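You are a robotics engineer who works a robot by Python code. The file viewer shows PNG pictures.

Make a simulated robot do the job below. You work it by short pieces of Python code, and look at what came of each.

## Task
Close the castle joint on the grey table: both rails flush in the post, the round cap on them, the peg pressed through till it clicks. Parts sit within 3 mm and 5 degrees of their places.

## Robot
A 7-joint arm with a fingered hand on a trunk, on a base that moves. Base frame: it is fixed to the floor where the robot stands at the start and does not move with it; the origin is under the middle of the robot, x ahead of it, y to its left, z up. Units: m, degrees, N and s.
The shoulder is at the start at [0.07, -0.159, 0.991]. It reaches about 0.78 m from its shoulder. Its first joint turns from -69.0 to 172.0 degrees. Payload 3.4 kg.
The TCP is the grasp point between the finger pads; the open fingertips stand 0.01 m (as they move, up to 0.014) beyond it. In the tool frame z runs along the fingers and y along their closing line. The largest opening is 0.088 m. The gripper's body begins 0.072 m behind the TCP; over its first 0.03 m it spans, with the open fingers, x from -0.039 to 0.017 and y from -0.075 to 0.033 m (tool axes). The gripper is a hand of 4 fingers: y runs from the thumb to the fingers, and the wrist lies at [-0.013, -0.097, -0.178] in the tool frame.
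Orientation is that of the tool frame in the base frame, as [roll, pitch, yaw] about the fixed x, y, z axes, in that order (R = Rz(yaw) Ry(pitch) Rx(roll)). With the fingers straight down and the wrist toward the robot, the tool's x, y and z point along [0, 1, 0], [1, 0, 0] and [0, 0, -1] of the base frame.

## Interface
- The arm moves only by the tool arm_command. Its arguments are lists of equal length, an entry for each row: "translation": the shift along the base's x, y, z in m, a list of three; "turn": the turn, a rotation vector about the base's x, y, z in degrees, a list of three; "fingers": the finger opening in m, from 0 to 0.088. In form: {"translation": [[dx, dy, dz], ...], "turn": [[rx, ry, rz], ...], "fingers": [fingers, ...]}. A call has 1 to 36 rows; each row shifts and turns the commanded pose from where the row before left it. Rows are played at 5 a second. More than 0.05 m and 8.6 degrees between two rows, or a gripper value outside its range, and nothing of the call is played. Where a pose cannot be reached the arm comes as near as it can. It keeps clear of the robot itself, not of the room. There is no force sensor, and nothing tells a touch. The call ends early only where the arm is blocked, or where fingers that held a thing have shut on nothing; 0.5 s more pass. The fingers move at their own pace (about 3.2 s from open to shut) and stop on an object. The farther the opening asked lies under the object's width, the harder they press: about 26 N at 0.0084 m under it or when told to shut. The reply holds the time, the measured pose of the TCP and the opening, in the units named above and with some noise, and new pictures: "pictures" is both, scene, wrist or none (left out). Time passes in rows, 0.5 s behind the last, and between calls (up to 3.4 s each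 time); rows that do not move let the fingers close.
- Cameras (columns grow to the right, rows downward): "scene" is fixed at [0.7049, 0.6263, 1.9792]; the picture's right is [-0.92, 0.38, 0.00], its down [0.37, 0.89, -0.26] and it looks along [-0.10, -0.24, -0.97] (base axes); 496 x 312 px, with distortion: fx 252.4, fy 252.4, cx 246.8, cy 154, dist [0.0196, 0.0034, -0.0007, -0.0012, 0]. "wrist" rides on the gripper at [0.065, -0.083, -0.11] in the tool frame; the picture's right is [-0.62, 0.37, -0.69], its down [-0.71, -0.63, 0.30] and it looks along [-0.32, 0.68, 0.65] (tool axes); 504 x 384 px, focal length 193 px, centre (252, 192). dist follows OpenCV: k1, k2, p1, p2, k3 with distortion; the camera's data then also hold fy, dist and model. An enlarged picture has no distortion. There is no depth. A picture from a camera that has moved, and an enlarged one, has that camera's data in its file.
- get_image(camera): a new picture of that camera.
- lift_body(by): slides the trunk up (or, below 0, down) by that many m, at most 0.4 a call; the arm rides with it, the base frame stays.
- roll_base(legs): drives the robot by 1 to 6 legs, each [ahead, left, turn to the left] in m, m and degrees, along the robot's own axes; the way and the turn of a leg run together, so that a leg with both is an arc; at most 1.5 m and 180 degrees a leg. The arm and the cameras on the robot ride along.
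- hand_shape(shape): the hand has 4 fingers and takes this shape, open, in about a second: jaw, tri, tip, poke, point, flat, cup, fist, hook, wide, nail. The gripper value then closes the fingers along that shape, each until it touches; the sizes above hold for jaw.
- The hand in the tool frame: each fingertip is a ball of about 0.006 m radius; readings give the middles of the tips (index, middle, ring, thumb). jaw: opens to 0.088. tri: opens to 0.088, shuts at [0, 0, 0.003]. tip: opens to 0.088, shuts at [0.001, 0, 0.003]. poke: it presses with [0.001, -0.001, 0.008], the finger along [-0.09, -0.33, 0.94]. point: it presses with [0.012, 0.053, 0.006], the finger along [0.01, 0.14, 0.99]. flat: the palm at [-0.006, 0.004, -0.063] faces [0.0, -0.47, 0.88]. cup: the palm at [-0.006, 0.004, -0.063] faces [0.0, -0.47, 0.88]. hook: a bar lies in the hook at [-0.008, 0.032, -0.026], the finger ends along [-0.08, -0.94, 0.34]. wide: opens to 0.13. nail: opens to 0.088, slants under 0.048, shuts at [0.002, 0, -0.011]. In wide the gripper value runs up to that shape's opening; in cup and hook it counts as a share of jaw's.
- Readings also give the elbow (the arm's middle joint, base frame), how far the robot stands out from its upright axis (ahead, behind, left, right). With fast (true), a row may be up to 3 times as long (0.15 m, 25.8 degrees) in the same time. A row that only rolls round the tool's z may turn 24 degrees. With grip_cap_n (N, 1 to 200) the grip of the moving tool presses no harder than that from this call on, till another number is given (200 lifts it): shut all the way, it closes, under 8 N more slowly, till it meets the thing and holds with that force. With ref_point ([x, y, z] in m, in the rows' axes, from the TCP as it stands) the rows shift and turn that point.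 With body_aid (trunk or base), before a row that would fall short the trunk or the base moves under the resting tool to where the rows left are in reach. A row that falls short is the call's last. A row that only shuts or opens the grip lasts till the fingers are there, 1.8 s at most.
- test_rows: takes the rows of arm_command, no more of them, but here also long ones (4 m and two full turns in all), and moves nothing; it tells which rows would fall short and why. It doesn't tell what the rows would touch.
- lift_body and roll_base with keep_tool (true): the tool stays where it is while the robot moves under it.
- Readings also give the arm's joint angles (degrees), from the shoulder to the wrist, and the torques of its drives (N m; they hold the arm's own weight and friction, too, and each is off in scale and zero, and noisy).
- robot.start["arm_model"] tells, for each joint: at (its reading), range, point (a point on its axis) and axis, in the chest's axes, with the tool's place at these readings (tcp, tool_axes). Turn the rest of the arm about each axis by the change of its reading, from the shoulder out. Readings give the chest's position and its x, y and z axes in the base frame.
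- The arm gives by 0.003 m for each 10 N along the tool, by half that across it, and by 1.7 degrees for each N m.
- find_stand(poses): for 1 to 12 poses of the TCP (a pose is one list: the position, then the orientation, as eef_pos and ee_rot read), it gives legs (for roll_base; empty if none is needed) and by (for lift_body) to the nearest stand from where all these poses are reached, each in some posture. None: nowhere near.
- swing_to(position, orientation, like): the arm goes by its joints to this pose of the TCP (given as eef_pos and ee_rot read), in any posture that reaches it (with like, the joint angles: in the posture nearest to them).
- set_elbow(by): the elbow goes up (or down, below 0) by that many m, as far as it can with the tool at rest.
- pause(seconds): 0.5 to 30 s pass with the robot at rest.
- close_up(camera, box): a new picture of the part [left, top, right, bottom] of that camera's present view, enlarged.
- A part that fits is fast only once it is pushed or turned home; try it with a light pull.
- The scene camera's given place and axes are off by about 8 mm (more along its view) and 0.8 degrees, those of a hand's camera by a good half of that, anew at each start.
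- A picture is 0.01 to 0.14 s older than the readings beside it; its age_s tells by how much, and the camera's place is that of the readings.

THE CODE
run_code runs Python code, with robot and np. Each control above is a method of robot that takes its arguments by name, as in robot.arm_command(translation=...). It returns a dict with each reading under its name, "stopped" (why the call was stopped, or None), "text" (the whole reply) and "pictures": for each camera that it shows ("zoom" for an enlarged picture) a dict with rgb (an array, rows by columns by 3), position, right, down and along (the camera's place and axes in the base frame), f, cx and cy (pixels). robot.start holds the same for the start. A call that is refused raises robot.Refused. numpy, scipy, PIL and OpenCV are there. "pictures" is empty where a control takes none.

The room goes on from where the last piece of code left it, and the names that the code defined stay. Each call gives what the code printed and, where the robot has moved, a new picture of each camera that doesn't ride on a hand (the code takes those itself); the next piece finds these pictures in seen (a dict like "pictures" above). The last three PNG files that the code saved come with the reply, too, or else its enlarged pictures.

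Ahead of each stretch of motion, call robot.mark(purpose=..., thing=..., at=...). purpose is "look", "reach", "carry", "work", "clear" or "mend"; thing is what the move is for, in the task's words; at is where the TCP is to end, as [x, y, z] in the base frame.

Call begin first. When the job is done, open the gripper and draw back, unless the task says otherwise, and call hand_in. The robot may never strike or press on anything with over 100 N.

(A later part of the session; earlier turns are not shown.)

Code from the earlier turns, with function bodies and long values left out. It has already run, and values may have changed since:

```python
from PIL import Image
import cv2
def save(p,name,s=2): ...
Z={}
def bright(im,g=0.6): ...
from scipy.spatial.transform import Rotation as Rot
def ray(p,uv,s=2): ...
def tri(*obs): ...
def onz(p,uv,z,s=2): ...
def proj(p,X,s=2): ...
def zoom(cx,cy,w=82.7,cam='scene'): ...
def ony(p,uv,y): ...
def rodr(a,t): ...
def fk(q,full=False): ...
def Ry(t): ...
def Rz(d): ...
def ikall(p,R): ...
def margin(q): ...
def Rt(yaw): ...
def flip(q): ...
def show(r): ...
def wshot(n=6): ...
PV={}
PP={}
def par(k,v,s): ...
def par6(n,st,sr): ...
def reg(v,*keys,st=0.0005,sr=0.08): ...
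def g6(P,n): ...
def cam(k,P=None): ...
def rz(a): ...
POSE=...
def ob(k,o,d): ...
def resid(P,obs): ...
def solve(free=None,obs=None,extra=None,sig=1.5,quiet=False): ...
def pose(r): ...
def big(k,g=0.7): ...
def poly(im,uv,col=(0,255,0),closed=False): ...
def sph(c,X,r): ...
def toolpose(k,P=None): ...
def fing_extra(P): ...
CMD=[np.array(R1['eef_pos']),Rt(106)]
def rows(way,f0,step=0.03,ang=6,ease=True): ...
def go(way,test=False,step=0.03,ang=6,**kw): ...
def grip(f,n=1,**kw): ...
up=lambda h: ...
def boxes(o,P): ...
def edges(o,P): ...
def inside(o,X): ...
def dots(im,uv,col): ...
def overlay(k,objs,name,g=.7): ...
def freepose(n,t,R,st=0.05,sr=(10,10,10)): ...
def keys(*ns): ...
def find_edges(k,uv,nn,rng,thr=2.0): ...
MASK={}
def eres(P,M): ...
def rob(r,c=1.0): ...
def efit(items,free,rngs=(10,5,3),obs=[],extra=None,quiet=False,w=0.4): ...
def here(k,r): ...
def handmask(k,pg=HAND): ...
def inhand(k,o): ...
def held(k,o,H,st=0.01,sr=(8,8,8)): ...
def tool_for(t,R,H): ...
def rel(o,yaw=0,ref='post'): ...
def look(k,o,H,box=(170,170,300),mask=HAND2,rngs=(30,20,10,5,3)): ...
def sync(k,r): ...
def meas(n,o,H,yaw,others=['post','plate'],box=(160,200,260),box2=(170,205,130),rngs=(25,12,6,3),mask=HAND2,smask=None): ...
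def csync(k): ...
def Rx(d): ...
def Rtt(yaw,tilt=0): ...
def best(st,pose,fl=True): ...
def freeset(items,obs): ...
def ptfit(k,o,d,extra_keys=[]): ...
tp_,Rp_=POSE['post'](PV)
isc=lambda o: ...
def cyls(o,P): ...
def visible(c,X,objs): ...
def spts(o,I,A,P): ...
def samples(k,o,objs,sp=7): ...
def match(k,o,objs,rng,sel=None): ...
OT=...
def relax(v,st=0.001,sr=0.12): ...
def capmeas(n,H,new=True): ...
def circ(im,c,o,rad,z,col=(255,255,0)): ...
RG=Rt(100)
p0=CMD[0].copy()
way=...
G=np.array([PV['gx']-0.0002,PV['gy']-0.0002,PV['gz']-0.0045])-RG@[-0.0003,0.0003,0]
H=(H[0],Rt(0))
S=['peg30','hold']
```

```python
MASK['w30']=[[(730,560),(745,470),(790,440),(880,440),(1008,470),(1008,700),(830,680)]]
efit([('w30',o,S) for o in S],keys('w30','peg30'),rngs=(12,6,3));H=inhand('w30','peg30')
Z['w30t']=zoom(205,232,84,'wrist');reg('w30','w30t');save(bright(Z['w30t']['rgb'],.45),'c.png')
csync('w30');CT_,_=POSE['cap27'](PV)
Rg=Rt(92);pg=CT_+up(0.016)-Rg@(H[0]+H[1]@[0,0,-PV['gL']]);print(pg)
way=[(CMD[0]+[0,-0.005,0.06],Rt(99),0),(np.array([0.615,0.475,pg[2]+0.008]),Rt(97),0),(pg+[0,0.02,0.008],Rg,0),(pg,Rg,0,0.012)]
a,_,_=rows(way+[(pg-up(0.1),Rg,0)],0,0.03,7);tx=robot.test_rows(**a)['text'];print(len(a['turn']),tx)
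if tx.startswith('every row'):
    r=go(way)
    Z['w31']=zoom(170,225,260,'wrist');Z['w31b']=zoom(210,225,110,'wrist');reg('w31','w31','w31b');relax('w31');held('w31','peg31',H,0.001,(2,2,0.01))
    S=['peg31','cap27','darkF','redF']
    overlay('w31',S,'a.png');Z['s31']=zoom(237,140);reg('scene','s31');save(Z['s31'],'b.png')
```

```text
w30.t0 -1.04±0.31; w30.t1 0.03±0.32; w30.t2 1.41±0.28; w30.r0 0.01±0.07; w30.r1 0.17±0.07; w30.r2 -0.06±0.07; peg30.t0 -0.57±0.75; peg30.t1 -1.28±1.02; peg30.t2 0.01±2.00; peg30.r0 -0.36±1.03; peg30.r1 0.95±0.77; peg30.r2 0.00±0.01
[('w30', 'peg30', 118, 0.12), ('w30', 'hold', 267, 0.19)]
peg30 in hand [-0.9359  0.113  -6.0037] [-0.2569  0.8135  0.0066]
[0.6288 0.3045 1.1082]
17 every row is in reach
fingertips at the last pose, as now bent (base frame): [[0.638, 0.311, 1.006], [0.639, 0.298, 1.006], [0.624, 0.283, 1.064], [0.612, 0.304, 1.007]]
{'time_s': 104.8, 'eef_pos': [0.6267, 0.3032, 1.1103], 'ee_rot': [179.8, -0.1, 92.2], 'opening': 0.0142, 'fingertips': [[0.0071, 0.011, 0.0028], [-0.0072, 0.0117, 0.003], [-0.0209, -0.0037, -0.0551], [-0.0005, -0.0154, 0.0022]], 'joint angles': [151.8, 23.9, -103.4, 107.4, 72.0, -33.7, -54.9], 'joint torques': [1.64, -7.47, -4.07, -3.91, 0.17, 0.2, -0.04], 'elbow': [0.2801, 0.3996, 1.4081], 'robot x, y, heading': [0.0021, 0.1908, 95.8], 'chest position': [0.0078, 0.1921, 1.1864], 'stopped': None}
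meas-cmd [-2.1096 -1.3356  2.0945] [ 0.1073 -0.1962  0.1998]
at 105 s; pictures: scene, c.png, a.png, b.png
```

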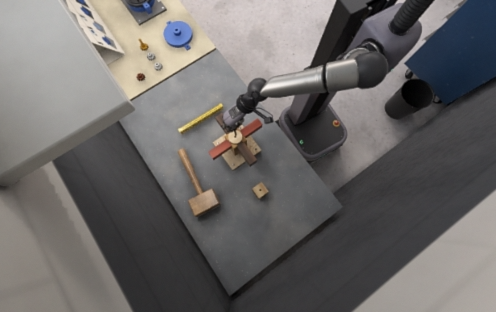

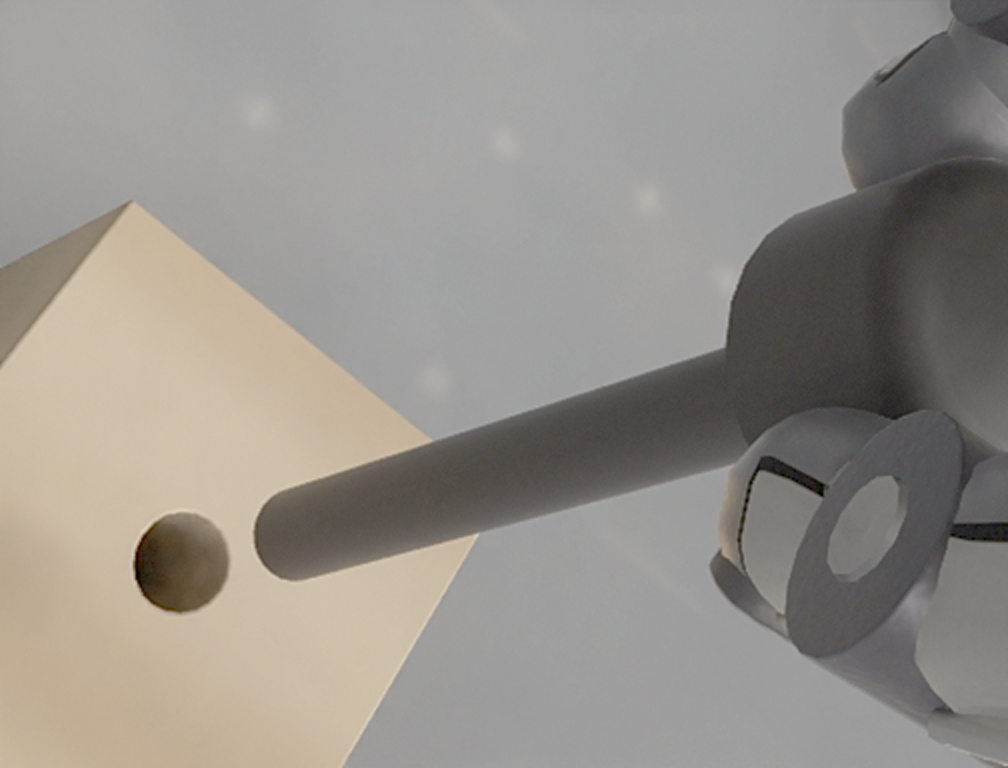

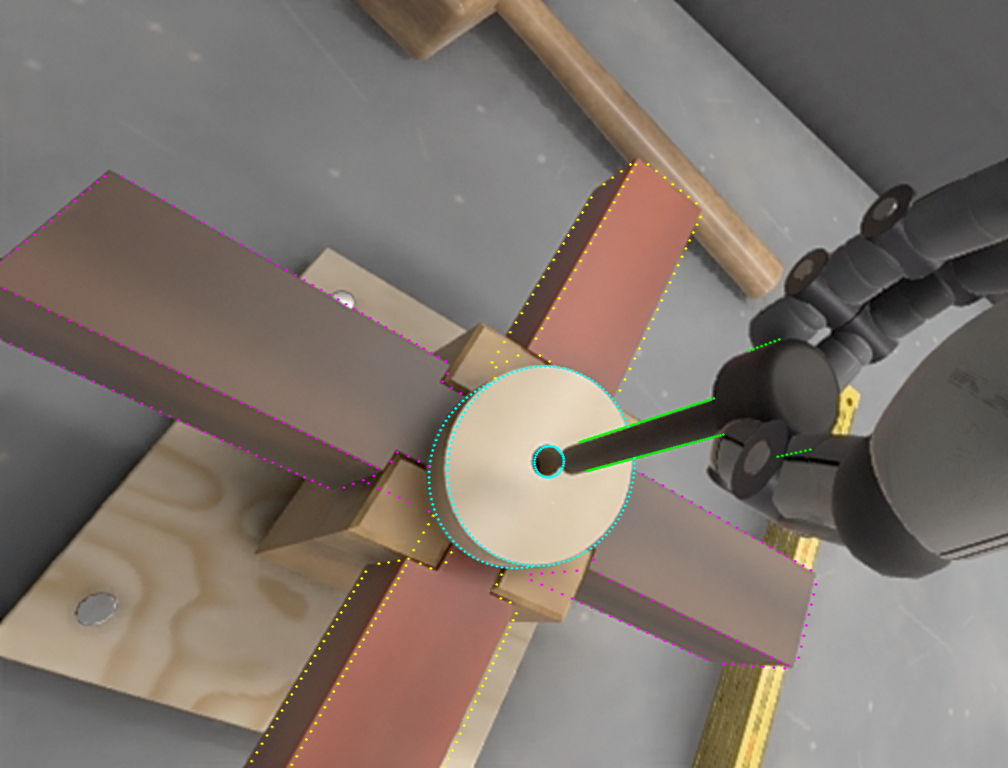

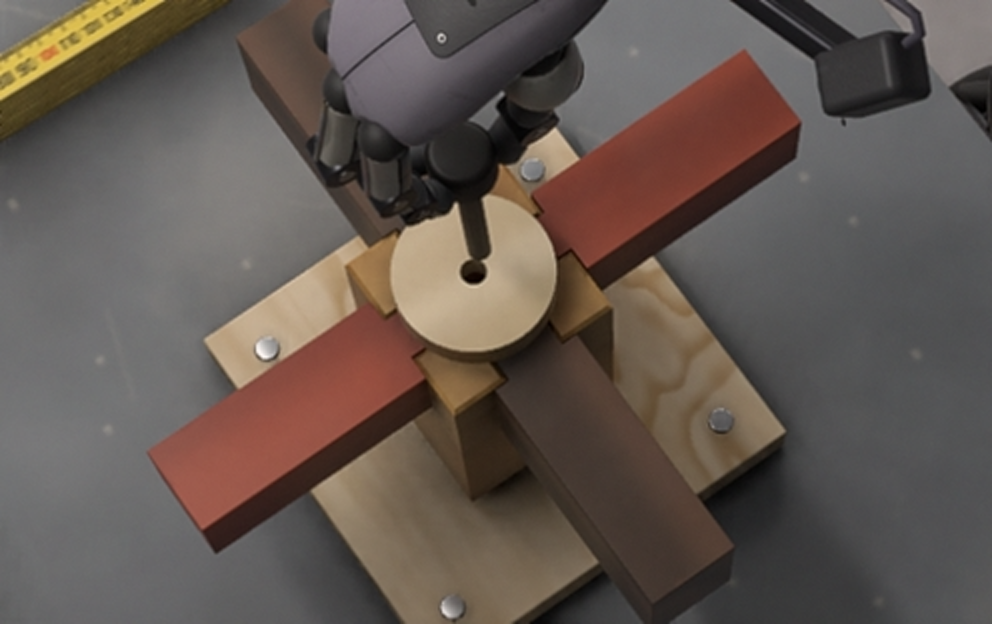

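```python
_sp2,_sam2=spts,samples
def spts(o,I,A,P):
    if not o.startswith('peg'): return _sp2(o,I,A,P)
    t,R=POSE[o](P);C=np.array(cyls(o,P)+[(P['gs'],-P['gL'],-P['gL']),(P['gR'],-P['gH'],-P['gH']),(P['gR']-0.0002,-0.0012,-0.0012)])[I]
    th=A.real;rad=C[:,0];z=C[:,1]+A.imag*(C[:,2]-C[:,1])
    return np.stack([rad*np.cos(th),rad*np.sin(th),z],1)@R.T+t
def samples(k,o,objs,sp=7):
    I,A=_sam2(k,o,objs,sp)
    if not o.startswith('peg'): return I,A
    c=cam(k);t,R=POSE[o](PV);O=(c['position']-t)@R;a0=np.arctan2(O[1],O[0]);a=np.linspace(-1.3,1.3,24)+a0+0j
    I2=np.repeat([2,3],24);A2=np.concatenate([a,a]);ok=visible(c,spts(o,I2,A2,PV),objs)
    return np.concatenate([I,I2[ok],[4]*24]).astype(int),np.concatenate([A,A2[ok],a+np.pi])
def match(k,o,objs,rng,sel=None):
    I,A=samples(k,o,objs);dA=np.where(I<2,1e-3j,1e-3) if o.startswith('peg') else 1e-3
    c=cam(k);uv=proj(c,spts(o,I,A,PV));d=proj(c,spts(o,I,A+dA,PV))-uv;d/=np.linalg.norm(d,axis=1)[:,None];nn=np.stack([-d[:,1],d[:,0]],1)
    q,ok=find_edges(k,uv,nn,rng)
    for pg in MASK.get(k,[]): ok&=np.array([cv2.pointPolygonTest(np.array(pg,np.float32),(float(u[0]),float(u[1])),False)<0 for u in uv],bool)
    return (k,o,I[ok],A[ok],q[ok],nn[ok])
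HAND4=[(640,305),(1008,400),(1008,768),(760,700),(670,520),(560,560),(440,515),(438,485),(450,465),(525,470),(560,410)]
PP['gL']=(0.095,0.005);PP['gH']=(0.016,0.001)
def pegmeas(n,H,cap,new=True,free=[],rngs=(10,5,3,2.5)):
    k=f'w{n}';o=f'peg{n}';s=f's{n}';cn=f'cap{n}'
    if new: Z[k]=zoom(170,225,260,'wrist');Z[k+'b']=zoom(210,225,110,'wrist');reg(k,k,k+'b');Z[s]=zoom(237,140);reg('scene',s)
    relax(k);handmask(k,HAND4);handmask(k+'b',HAND4)
    freepose(cn,POSE[cap](PV)[0],np.eye(3),(0.002,0.002,0.0001),(.1,.1,.01))
    S=[o,cn]+OT;held(k,o,H,0.002,(2,2,0.01))
    efit([(k,x,S) for x in OT],keys(k),rngs=(16,8,4,3),quiet=True);held(k,o,H,0.002,(2,2,0.01))
    efit([(kk,x,S) for kk in (k,k+'b') for x in S if (kk,x)!=(k+'b','plate')]+[(s,o,S),(s,cn,S)],keys(k,o,cn)+free,rngs=rngs,quiet=True)
    h=inhand(k,o);t,R=POSE[o](PV);ct=POSE[cn](PV)[0];tip=t+R@[0,0,-PV['gL']]
    print('post frame: cap',Rp_.T@(ct-tp_)*1000,'tip',Rp_.T@(tip-tp_)*1000,'top',Rp_.T@(t-tp_)*1000,'head gap',(t[2]-PV['gH']-ct[2])*1000,PV['gL'],PV['gH'])
    overlay(k+'b',[o,cn,'post'],'a.png',.55);overlay(s,[o,cn],'b.png');return h
H=pegmeas(31,H,'cap27',False,['gL','gH'])
```

```text
[('w31', 'post', 101, 0.43), ('w31', 'plate', 114, 0.19), ('w31', 'darkF', 294, 0.43), ('w31', 'redF', 224, 0.31)]
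[('w31', 'peg31', 162, 0.68), ('w31', 'cap31', 186, 0.22), ('w31', 'post', 102, 0.42), ('w31', 'plate', 115, 0.23), ('w31', 'darkF', 291, 0.39), ('w31', 'redF', 226, 0.27), ('w31b', 'peg31', 167, 0.39), ('w31b', 'cap31', 125, 0.37), ('w31b', 'post', 75, 0.33), ('w31b', 'darkF', 52, 0.96), ('w31b', 'redF', 162, 0.37), ('s31', 'peg31', 158, 0.63), ('s31', 'cap31', 187, 0.37)]
peg31 in hand [-1.3178  0.5256 -4.5841] [ 1.2784 -0.2822 -0.013 ]
post frame: cap [ 0.5711 -0.6104 14.4753] tip [-2.506   0.0611 34.6522] top [ -1.0195  -0.7813 125.8014] head gap 95.73713314685106 0.09116526308626194 0.015589034352512111
at 105 s; pictures: a.png, b.png
```

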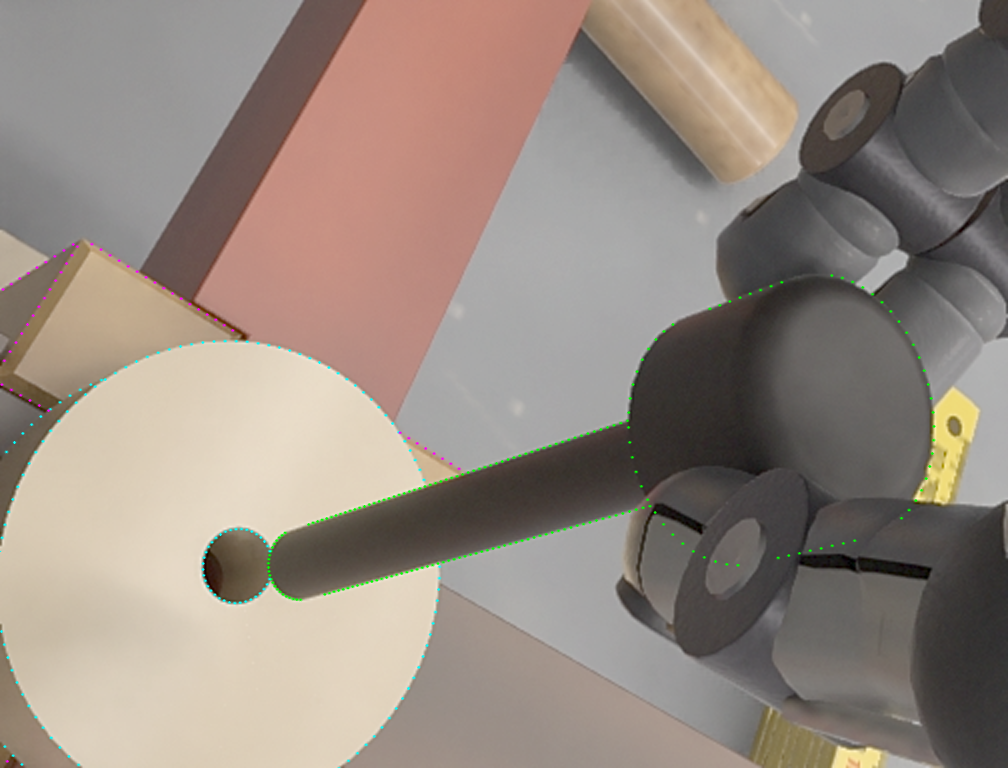

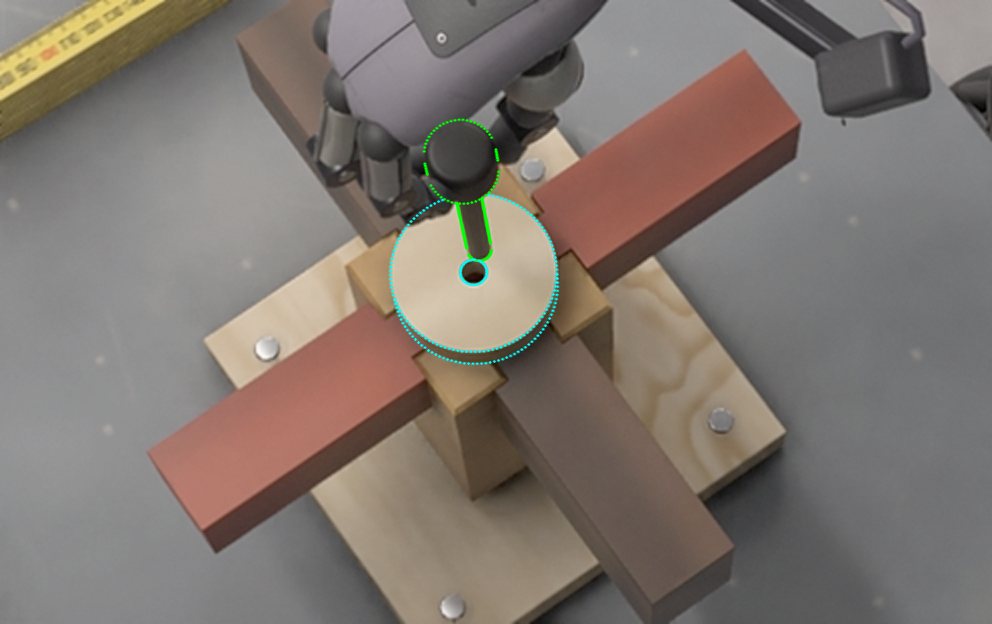

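```python
def pegto(n,tipxy,tipz,upright=True):
    t,R=POSE[f'peg{n}'](PV);p,Rw=toolpose(f'w{n}');tip=t+R@[0,0,-PV['gL']]
    D=Rot.from_rotvec(np.cross(R[:,2],[0,0,1])*upright).as_matrix()
    return tp_+Rp_@[tipxy[0]/1000,tipxy[1]/1000,tipz/1000]+D@(p-tip),D@Rw
csync('w31')
r=go([(*pegto(31,(0.3,-0.55),19.5),0)],step=0.005)
H=pegmeas(32,H,'cap31',free=['gL'])
```

```text
{'time_s': 106.4, 'eef_pos': [0.6289, 0.3049, 1.0936], 'ee_rot': [179.1, 0.2, 92.1], 'opening': 0.0139, 'fingertips': [[0.0077, 0.0112, 0.0023], [-0.0072, 0.0117, 0.003], [-0.0209, -0.0037, -0.0551], [-0.0008, -0.0151, 0.003]], 'joint angles': [153.6, 24.8, -101.1, 108.8, 75.0, -29.3, -58.7], 'joint torques': [2.22, -7.87, -3.65, -3.66, 0.26, 0.27, -0.09], 'elbow': [0.288, 0.3944, 1.406], 'robot x, y, heading': [0.0021, 0.1908, 95.8], 'chest position': [0.0078, 0.192, 1.1864], 'stopped': None}
meas-cmd [ 0.3031  1.395  -1.2078] [ 0.0681  0.3812 -0.0927]
[('w32', 'post', 108, 0.45), ('w32', 'plate', 112, 0.2), ('w32', 'darkF', 304, 0.47), ('w32', 'redF', 227, 0.31)]
[('w32', 'peg32', 164, 0.63), ('w32', 'cap32', 169, 0.2), ('w32', 'post', 109, 0.43), ('w32', 'plate', 112, 0.25), ('w32', 'darkF', 301, 0.45), ('w32', 'redF', 229, 0.28), ('w32b', 'peg32', 163, 0.26), ('w32b', 'cap32', 126, 0.33), ('w32b', 'post', 75, 0.54), ('w32b', 'darkF', 45, 0.97), ('w32b', 'redF', 157, 0.34), ('s32', 'peg32', 144, 0.47), ('s32', 'cap32', 161, 0.34)]
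peg32 in hand [-1.6319  0.7132 -4.5656] [ 1.5842 -0.5315 -0.0231]
post frame: cap [ 0.5822 -0.608  14.4764] tip [-0.2792  1.1798 17.1994] top [  0.6707   0.5301 109.3641] head gap 79.29870659697902 0.09217186322130647 0.015589034352512111
at 106 s; pictures: scene, a.png, b.png
```

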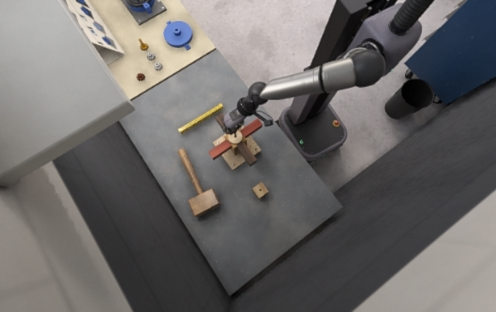

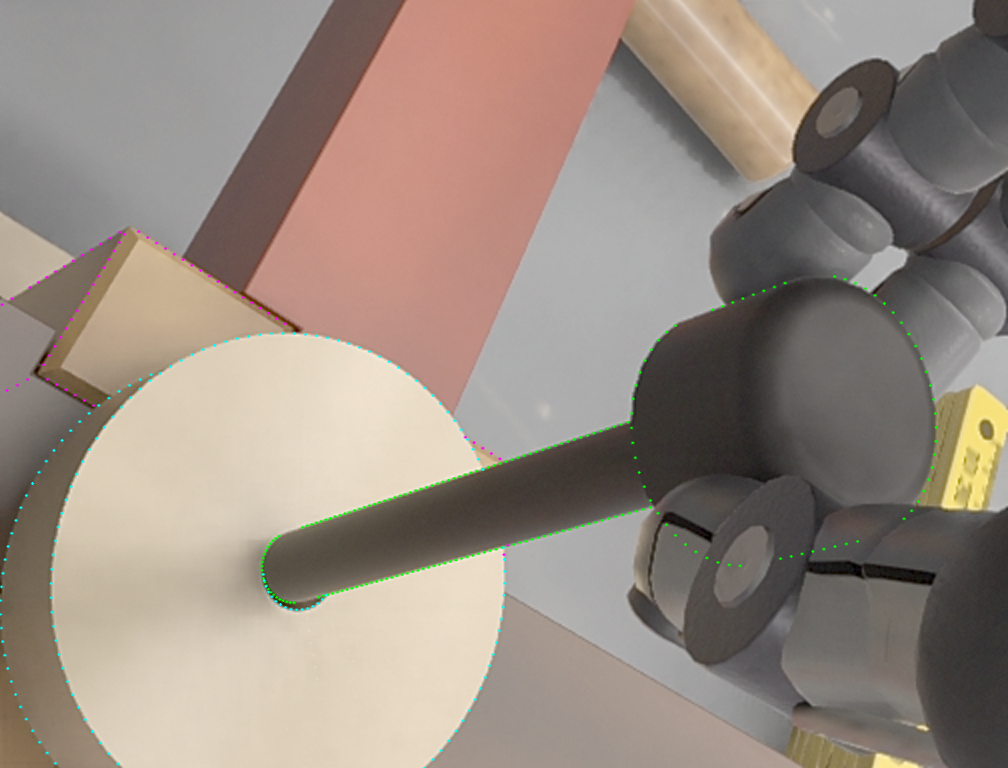

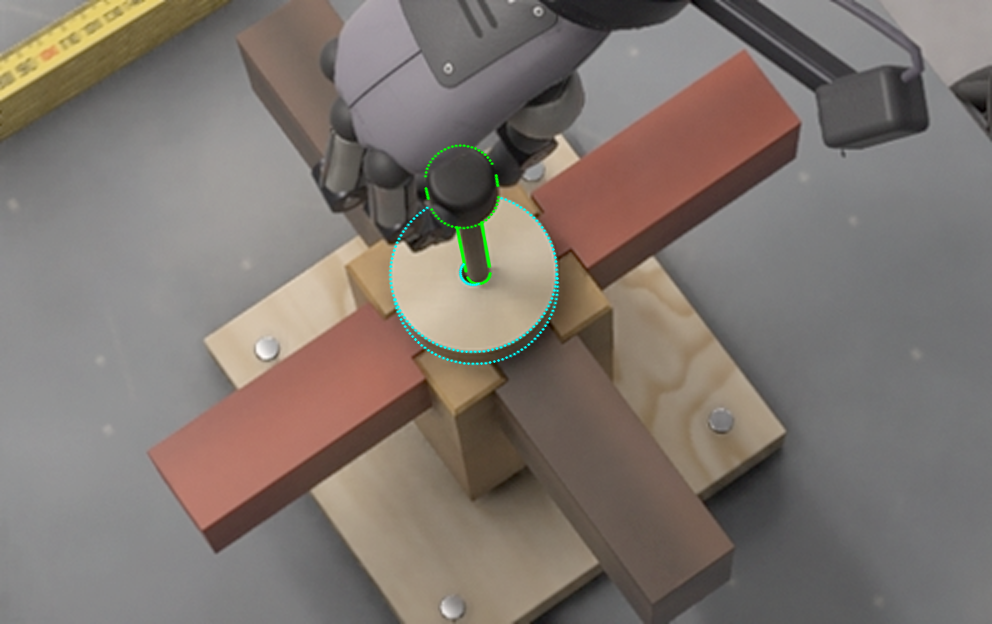

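```python
csync('w32')
r=go([(*pegto(32,(0.45,-0.45),16.8,0.6),0)],step=0.0012)
H=pegmeas(33,H,'cap32')
```

```text
{'time_s': 107.2, 'eef_pos': [0.6287, 0.303, 1.0937], 'ee_rot': [178.7, 0.4, 92.2], 'opening': 0.0144, 'fingertips': [[0.0077, 0.0112, 0.0023], [-0.0076, 0.0119, 0.0034], [-0.0209, -0.0037, -0.0551], [-0.0001, -0.0155, 0.002]], 'joint angles': [154.0, 24.8, -101.1, 108.9, 75.5, -28.6, -59.6], 'joint torques': [2.16, -8.48, -4.11, -3.6, 0.26, 0.29, -0.09], 'elbow': [0.2871, 0.3904, 1.4075], 'robot x, y, heading': [0.0021, 0.1908, 95.8], 'chest position': [0.0078, 0.192, 1.1864], 'stopped': None}
meas-cmd [-0.2533 -0.7627  0.5781] [0.0156 0.0228 0.0157]
[('w33', 'post', 112, 0.38), ('w33', 'plate', 109, 0.28), ('w33', 'darkF', 304, 0.41), ('w33', 'redF', 230, 0.32)]
[('w33', 'peg33', 151, 0.7), ('w33', 'cap33', 178, 0.22), ('w33', 'post', 111, 0.39), ('w33', 'plate', 109, 0.31), ('w33', 'darkF', 303, 0.45), ('w33', 'redF', 231, 0.29), ('w33b', 'peg33', 144, 0.47), ('w33b', 'cap33', 123, 0.31), ('w33b', 'post', 75, 0.47), ('w33b', 'darkF', 49, 1.01), ('w33b', 'redF', 156, 0.35), ('s33', 'peg33', 123, 1.22), ('s33', 'cap33', 170, 0.37)]
peg33 in hand [-2.5886  2.3766 -2.163 ] [ 2.8657 -0.8995 -0.0259]
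post frame: cap [ 0.6015 -0.6172 14.467 ] tip [ 0.5484 -1.1144 14.651 ] top [  2.8292  -2.2578 106.7876] head gap 76.7315072851853 0.09217186322130647 0.015589034352512111
at 107 s; pictures: scene, a.png, b.png
```

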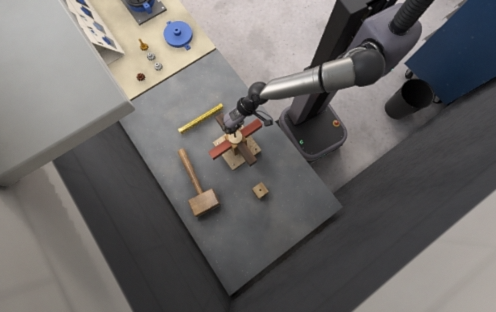

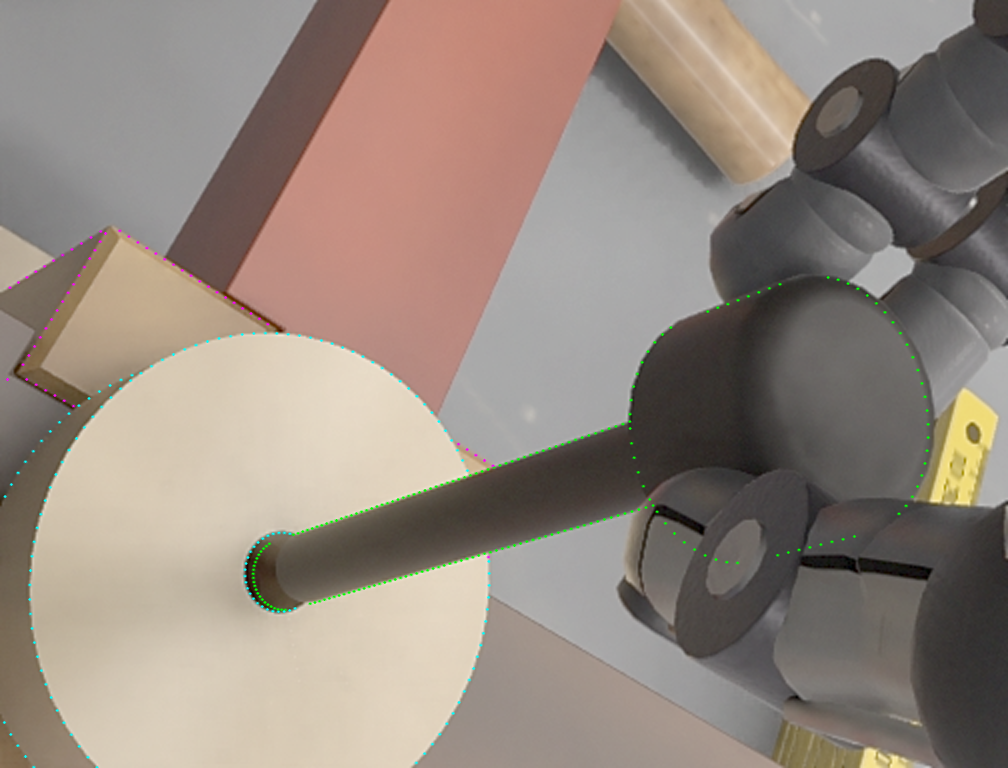

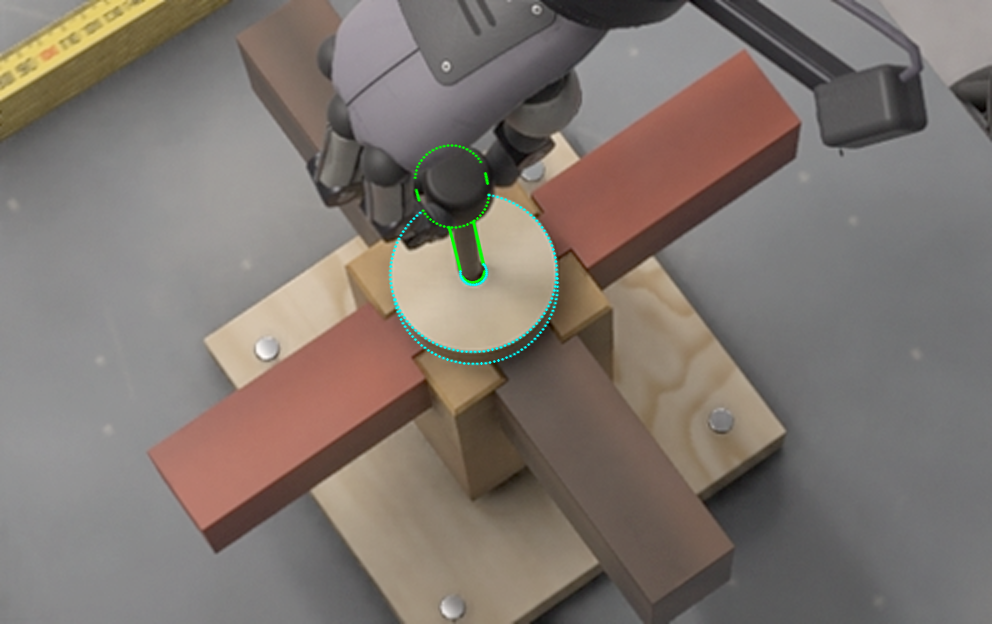

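```python
H31=inhand('w31','peg31')
Z['w33t']=zoom(186,245,84,'wrist');reg('w33','w33t');handmask('w33t',HAND4)
held('w33','peg33',H31,(0.0006,0.0006,0.0002),(2,2,0.01))
def crop(k,X,half,name,g=.7,objs=None,S_=8):
    c=cam(k);u=proj(c,X,1);x0,y0=int(u[0]-half),int(u[1]-half)
    im=cv2.resize(bright(Z[k]['rgb'][y0:y0+2*half,x0:x0+2*half],g),None,fx=S_,fy=S_,interpolation=cv2.INTER_CUBIC);im2=im.copy()
    for o,col in zip(objs or [],[(0,255,0),(0,255,255)]):
        I,A=samples(k,o,objs);dots(im2,(proj(c,spts(o,I,A,PV),1)-[x0,y0])*S_,col)
    Image.fromarray(np.hstack([im,im2])).save(name)
u31=proj(cam('w31b'),POSE['peg31'](PV)[0]+POSE['peg31'](PV)[1]@[0,0,-0.0912]);print(u31)
ptfit('w33b','peg33',{'0,0,-gL':(u31[0]+7,u31[1]+3)})
S=['peg33','cap33']
efit([(k,'peg33',S) for k in ('w33b','w33t','s33')],keys('peg33'),rngs=(3,2.5,2.5),quiet=True);H=inhand('w33','peg33')
t,R=POSE['peg33'](PV);print('tip',Rp_.T@(t+R@[0,0,-PV['gL']]-tp_)*1000,'top',Rp_.T@(t-tp_)*1000)
crop('w33t',CT_,45,'a.png',.6,S,6);crop('s33',CT_+up(0.03),40,'b.png',.7,S,7)
```

```text
peg31 in hand [-1.3178  0.5256 -4.5841] [ 1.2784 -0.2822 -0.013 ]
[301.2119 563.8265]
[0.]
[('w33b', 'peg33', 161, 0.31), ('w33t', 'peg33', 133, 0.17), ('s33', 'peg33', 140, 0.8)]
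peg33 in hand [-1.1471  0.4586 -4.6837] [ 0.8412  0.5728 -0.0046]
tip [ 1.6396 -2.2415 17.0977] top [  1.1545  -0.4585 109.251 ]
at 107 s; pictures: a.png, b.png
```

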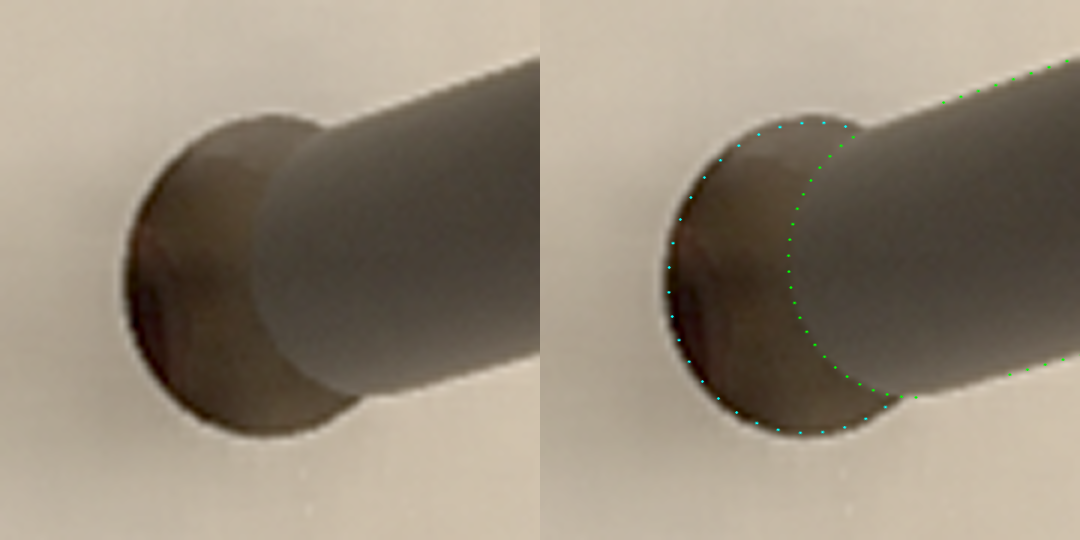

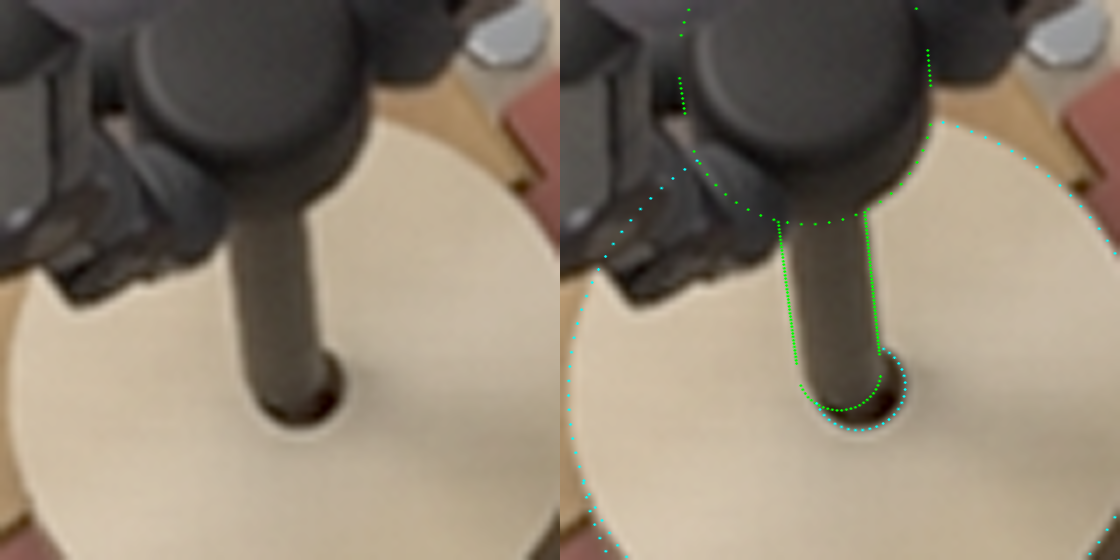

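```python
csync('w33');p0=CMD[0].copy()
r=go([(p0+Rp_@[-0.0006,0.0010,-0.0008],CMD[1],0,0.0015),(p0+Rp_@[-0.0006,0.0010,-0.0055],CMD[1],0,0.0016)])
def pegmeas2(n,H,cap):
    k=f'w{n}';o=f'peg{n}';s=f's{n}';cn=f'cap{n}'
    Z[k]=zoom(170,225,260,'wrist');Z[k+'b']=zoom(210,225,110,'wrist');Z[k+'t']=zoom(196,238,84,'wrist');reg(k,k,k+'b',k+'t');Z[s]=zoom(237,140);reg('scene',s)
    relax(k);[handmask(kk,HAND4) for kk in (k,k+'b',k+'t')]
    freepose(cn,POSE[cap](PV)[0],np.eye(3),(0.002,0.002,0.0001),(.1,.1,.01))
    S=[o,cn]+OT;held(k,o,H,0.002,(2,2,0.01))
    efit([(k,x,S) for x in OT],keys(k),rngs=(16,8,4,3),quiet=True);held(k,o,H,(0.0006,0.0006,0.0006),(1.5,1.5,0.01))
    efit([(kk,cn,S) for kk in (k,k+'b',s)],keys(cn),rngs=(8,4,2.5),quiet=True)
    efit([(kk,o,S) for kk in (k+'b',k+'t',s)],keys(o),rngs=(6,4,2.5),quiet=True)
    h=inhand(k,o);t,R=POSE[o](PV);ct=POSE[cn](PV)[0];tip=t+R@[0,0,-PV['gL']]
    print('post frame: cap',Rp_.T@(ct-tp_)*1000,'tip',Rp_.T@(tip-tp_)*1000,'top',Rp_.T@(t-tp_)*1000,'head gap',(t[2]-PV['gH']-ct[2])*1000,'tool-cmd',Rp_.T@(toolpose(k)[0]-CMD[0])*1000)
    overlay(k+'b',[o,cn],'a.png',.55);crop(s,ct+up(0.03),40,'b.png',.7,[o,cn],7);save(bright(Z[k+'t']['rgb'],.6),'c.png');return h
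H=pegmeas2(34,H31,'cap33')
```

```text
{'time_s': 108.9, 'eef_pos': [0.6286, 0.3036, 1.0877], 'ee_rot': [178.6, 0.4, 92.1], 'opening': 0.0144, 'fingertips': [[0.0077, 0.0112, 0.0023], [-0.0076, 0.0119, 0.0034], [-0.0209, -0.0037, -0.0551], [-0.0001, -0.0155, 0.002]], 'joint angles': [154.7, 24.9, -100.5, 109.5, 76.4, -27.3, -60.9], 'joint torques': [1.68, -7.58, -3.52, -4.09, 0.21, 0.27, -0.06], 'elbow': [0.2872, 0.3893, 1.4072], 'robot x, y, heading': [0.0021, 0.1908, 95.8], 'chest position': [0.0078, 0.1921, 1.1864], 'stopped': None}
meas-cmd [-0.0841 -0.8427 -0.0925] [ 0.0637 -0.0565 -0.12  ]
[('w34', 'post', 112, 0.43), ('w34', 'plate', 112, 0.17), ('w34', 'darkF', 302, 0.47), ('w34', 'redF', 229, 0.28)]
[('w34', 'cap34', 168, 0.22), ('w34b', 'cap34', 130, 0.29), ('s34', 'cap34', 161, 0.36)]
[('w34b', 'peg34', 142, 0.39), ('w34t', 'peg34', 123, 0.3), ('s34', 'peg34', 124, 0.65)]
peg34 in hand [-1.2657  0.6184 -4.5036] [ 1.1063  0.3737 -0.0062]
post frame: cap [ 0.6158 -0.6237 14.4934] tip [ 0.2886 -0.9601 11.9776] top [  0.0666   0.3746 104.1395] head gap 74.05705524978256 tool-cmd [-0.6214 -0.0159  0.5643]
at 109 s; pictures: scene, a.png, b.png, c.png
```

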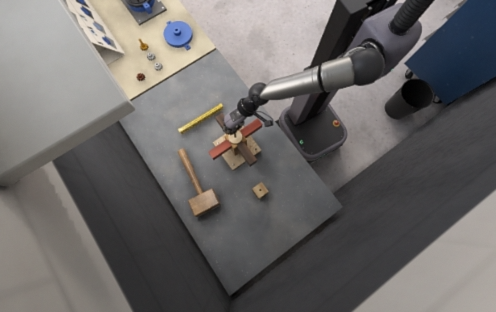

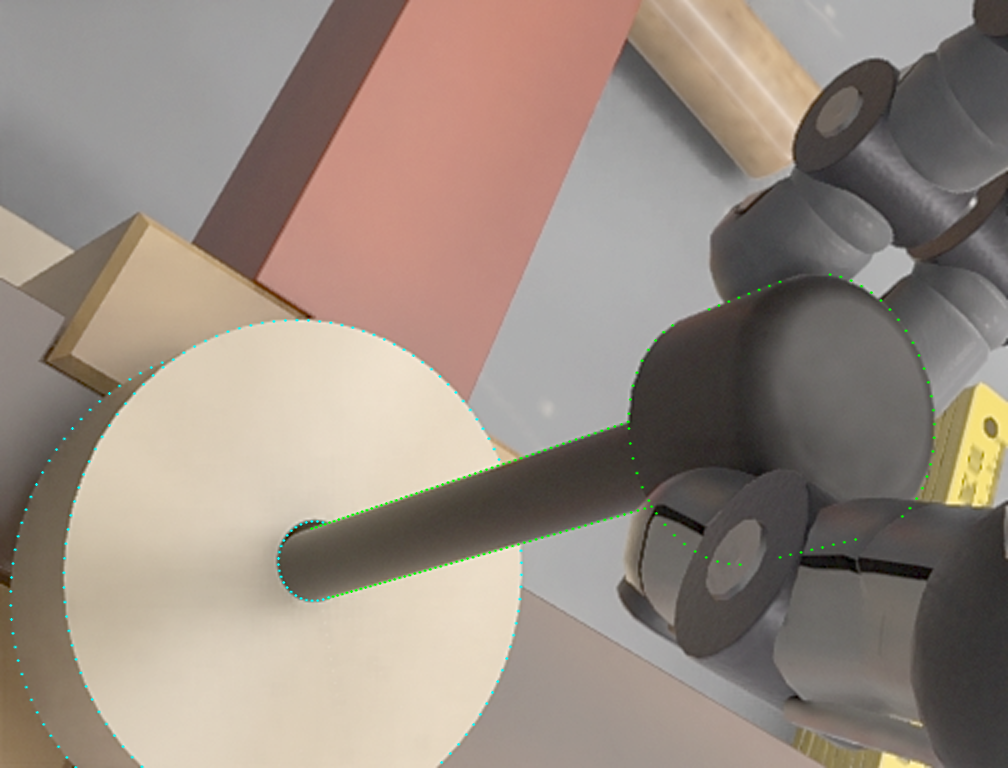

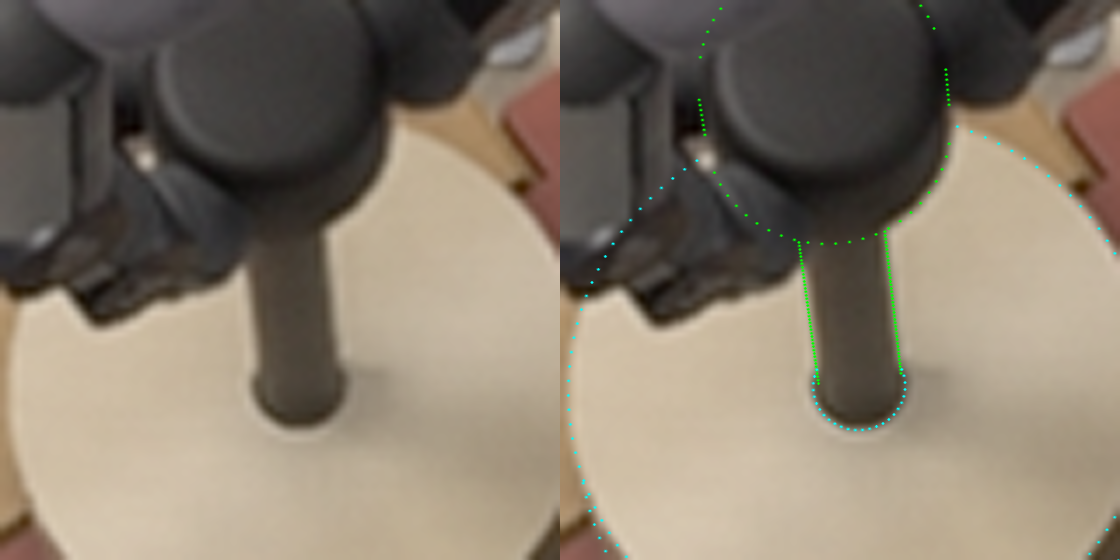

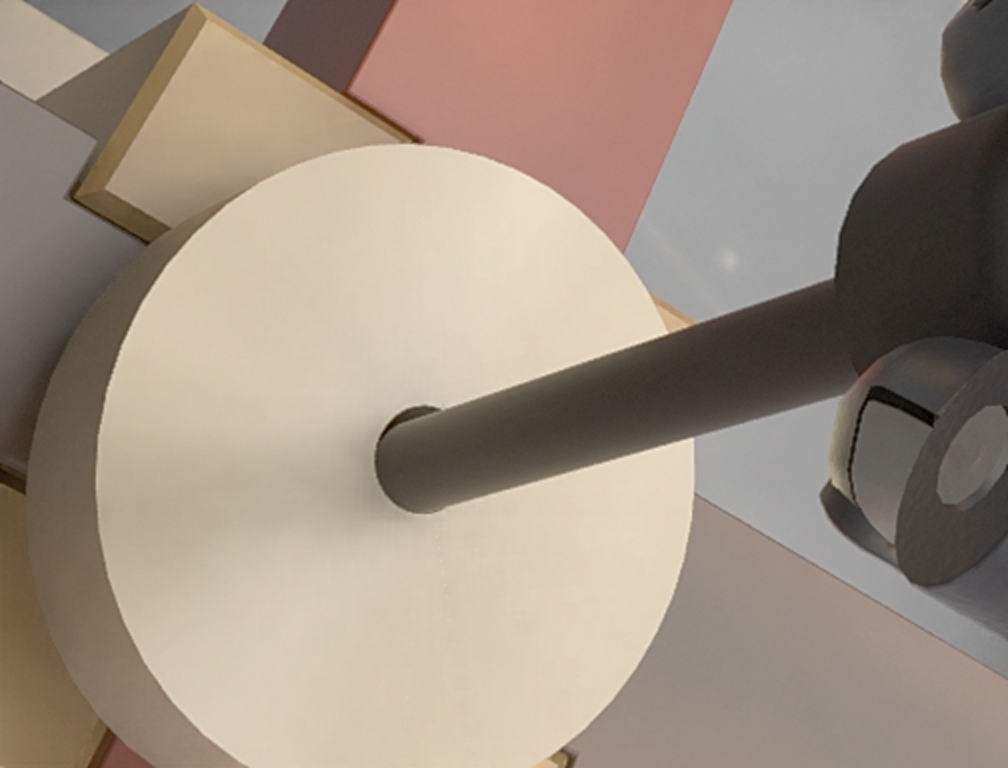

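```python
csync('w34')
r=go([(*pegto(34,(-0.1,-0.3),6,0.7),0),(*pegto(34,(-0.1,-0.3),-5,0.7),0)],step=0.003)
H=pegmeas2(35,H,'cap34')
def free_(n,H): return toolpose(f'w{n}')[0][2]-CMD[0][2]-(H[0][2]+0.0046)<0.002
n=35
if free_(35,H):
    csync('w35');r=go([(*pegto(35,(-0.2,0.1),-23,0.5),0)],step=0.004);H=pegmeas2(36,H,'cap35');n=36
```

```text
{'time_s': 110.8, 'eef_pos': [0.628, 0.3048, 1.0715], 'ee_rot': [178.5, 0.1, 92.2], 'opening': 0.0144, 'fingertips': [[0.0077, 0.0112, 0.0023], [-0.0076, 0.0119, 0.0034], [-0.0209, -0.0037, -0.0551], [-0.0001, -0.0155, 0.002]], 'joint angles': [152.9, 27.3, -99.6, 110.2, 84.2, -27.8, -67.1], 'joint torques': [2.25, -7.62, -3.59, -3.79, 0.31, 0.22, -0.09], 'elbow': [0.3, 0.3963, 1.4004], 'robot x, y, heading': [0.0021, 0.1908, 95.8], 'chest position': [0.0075, 0.1924, 1.1878], 'stopped': None}
meas-cmd [0.1026 0.7865 0.0978] [-0.2247 -0.3159  0.0168]
[('w35', 'post', 121, 0.42), ('w35', 'plate', 102, 0.21), ('w35', 'darkF', 305, 0.45), ('w35', 'redF', 229, 0.36)]
[('w35', 'cap35', 171, 0.2), ('w35b', 'cap35', 128, 0.32), ('s35', 'cap35', 147, 0.32)]
[('w35b', 'peg35', 111, 0.4), ('w35t', 'peg35', 92, 0.24), ('s35', 'peg35', 91, 0.52)]
peg35 in hand [-1.2999  0.537  -4.5622] [ 1.5881  0.6064 -0.0055]
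post frame: cap [ 0.5747 -0.6175 14.5022] tip [ 0.5325 -0.9052 -4.4834] top [ 0.8345 -0.0038 87.6835] head gap 57.59232553246707 tool-cmd [ 1.1112 -0.0994  0.4508]
{'time_s': 112.6, 'eef_pos': [0.627, 0.3027, 1.055], 'ee_rot': [178.4, -0.5, 92.0], 'opening': 0.0145, 'fingertips': [[0.0077, 0.0112, 0.0023], [-0.0076, 0.0119, 0.0034], [-0.0209, -0.0037, -0.0551], [-0.0001, -0.0155, 0.002]], 'joint angles': [150.5, 29.4, -98.6, 111.2, 92.2, -29.0, -73.2], 'joint torques': [2.39, -6.48, -3.16, -2.38, 0.14, 0.11, -0.12], 'elbow': [0.3074, 0.4018, 1.3913], 'robot x, y, heading': [0.0021, 0.1908, 95.8], 'chest position': [0.0072, 0.1924, 1.1876], 'stopped': None}
meas-cmd [-1.021  -1.8312  1.6535] [ 0.1883 -0.0457 -0.1969]
[('w36', 'post', 128, 0.38), ('w36', 'plate', 90, 0.29), ('w36', 'darkF', 318, 0.57), ('w36', 'redF', 244, 0.34)]
[('w36', 'cap36', 151, 0.22), ('w36b', 'cap36', 125, 0.35), ('s36', 'cap36', 156, 0.29)]
[('w36b', 'peg36', 76, 0.36), ('w36t', 'peg36', 62, 0.2), ('s36', 'peg36', 63, 0.36)]
peg36 in hand [-1.3329  0.4675 -4.9623] [ 1.1943  0.4359 -0.0058]
post frame: cap [ 0.0663 -0.1423 14.5111] tip [ -0.0063  -0.0268 -21.223 ] top [-0.7106 -0.0568 70.9462] head gap 40.84604963758976 tool-cmd [-0.565  -0.57    1.3826]
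at 113 s; pictures: scene, a.png, b.png, c.png
```

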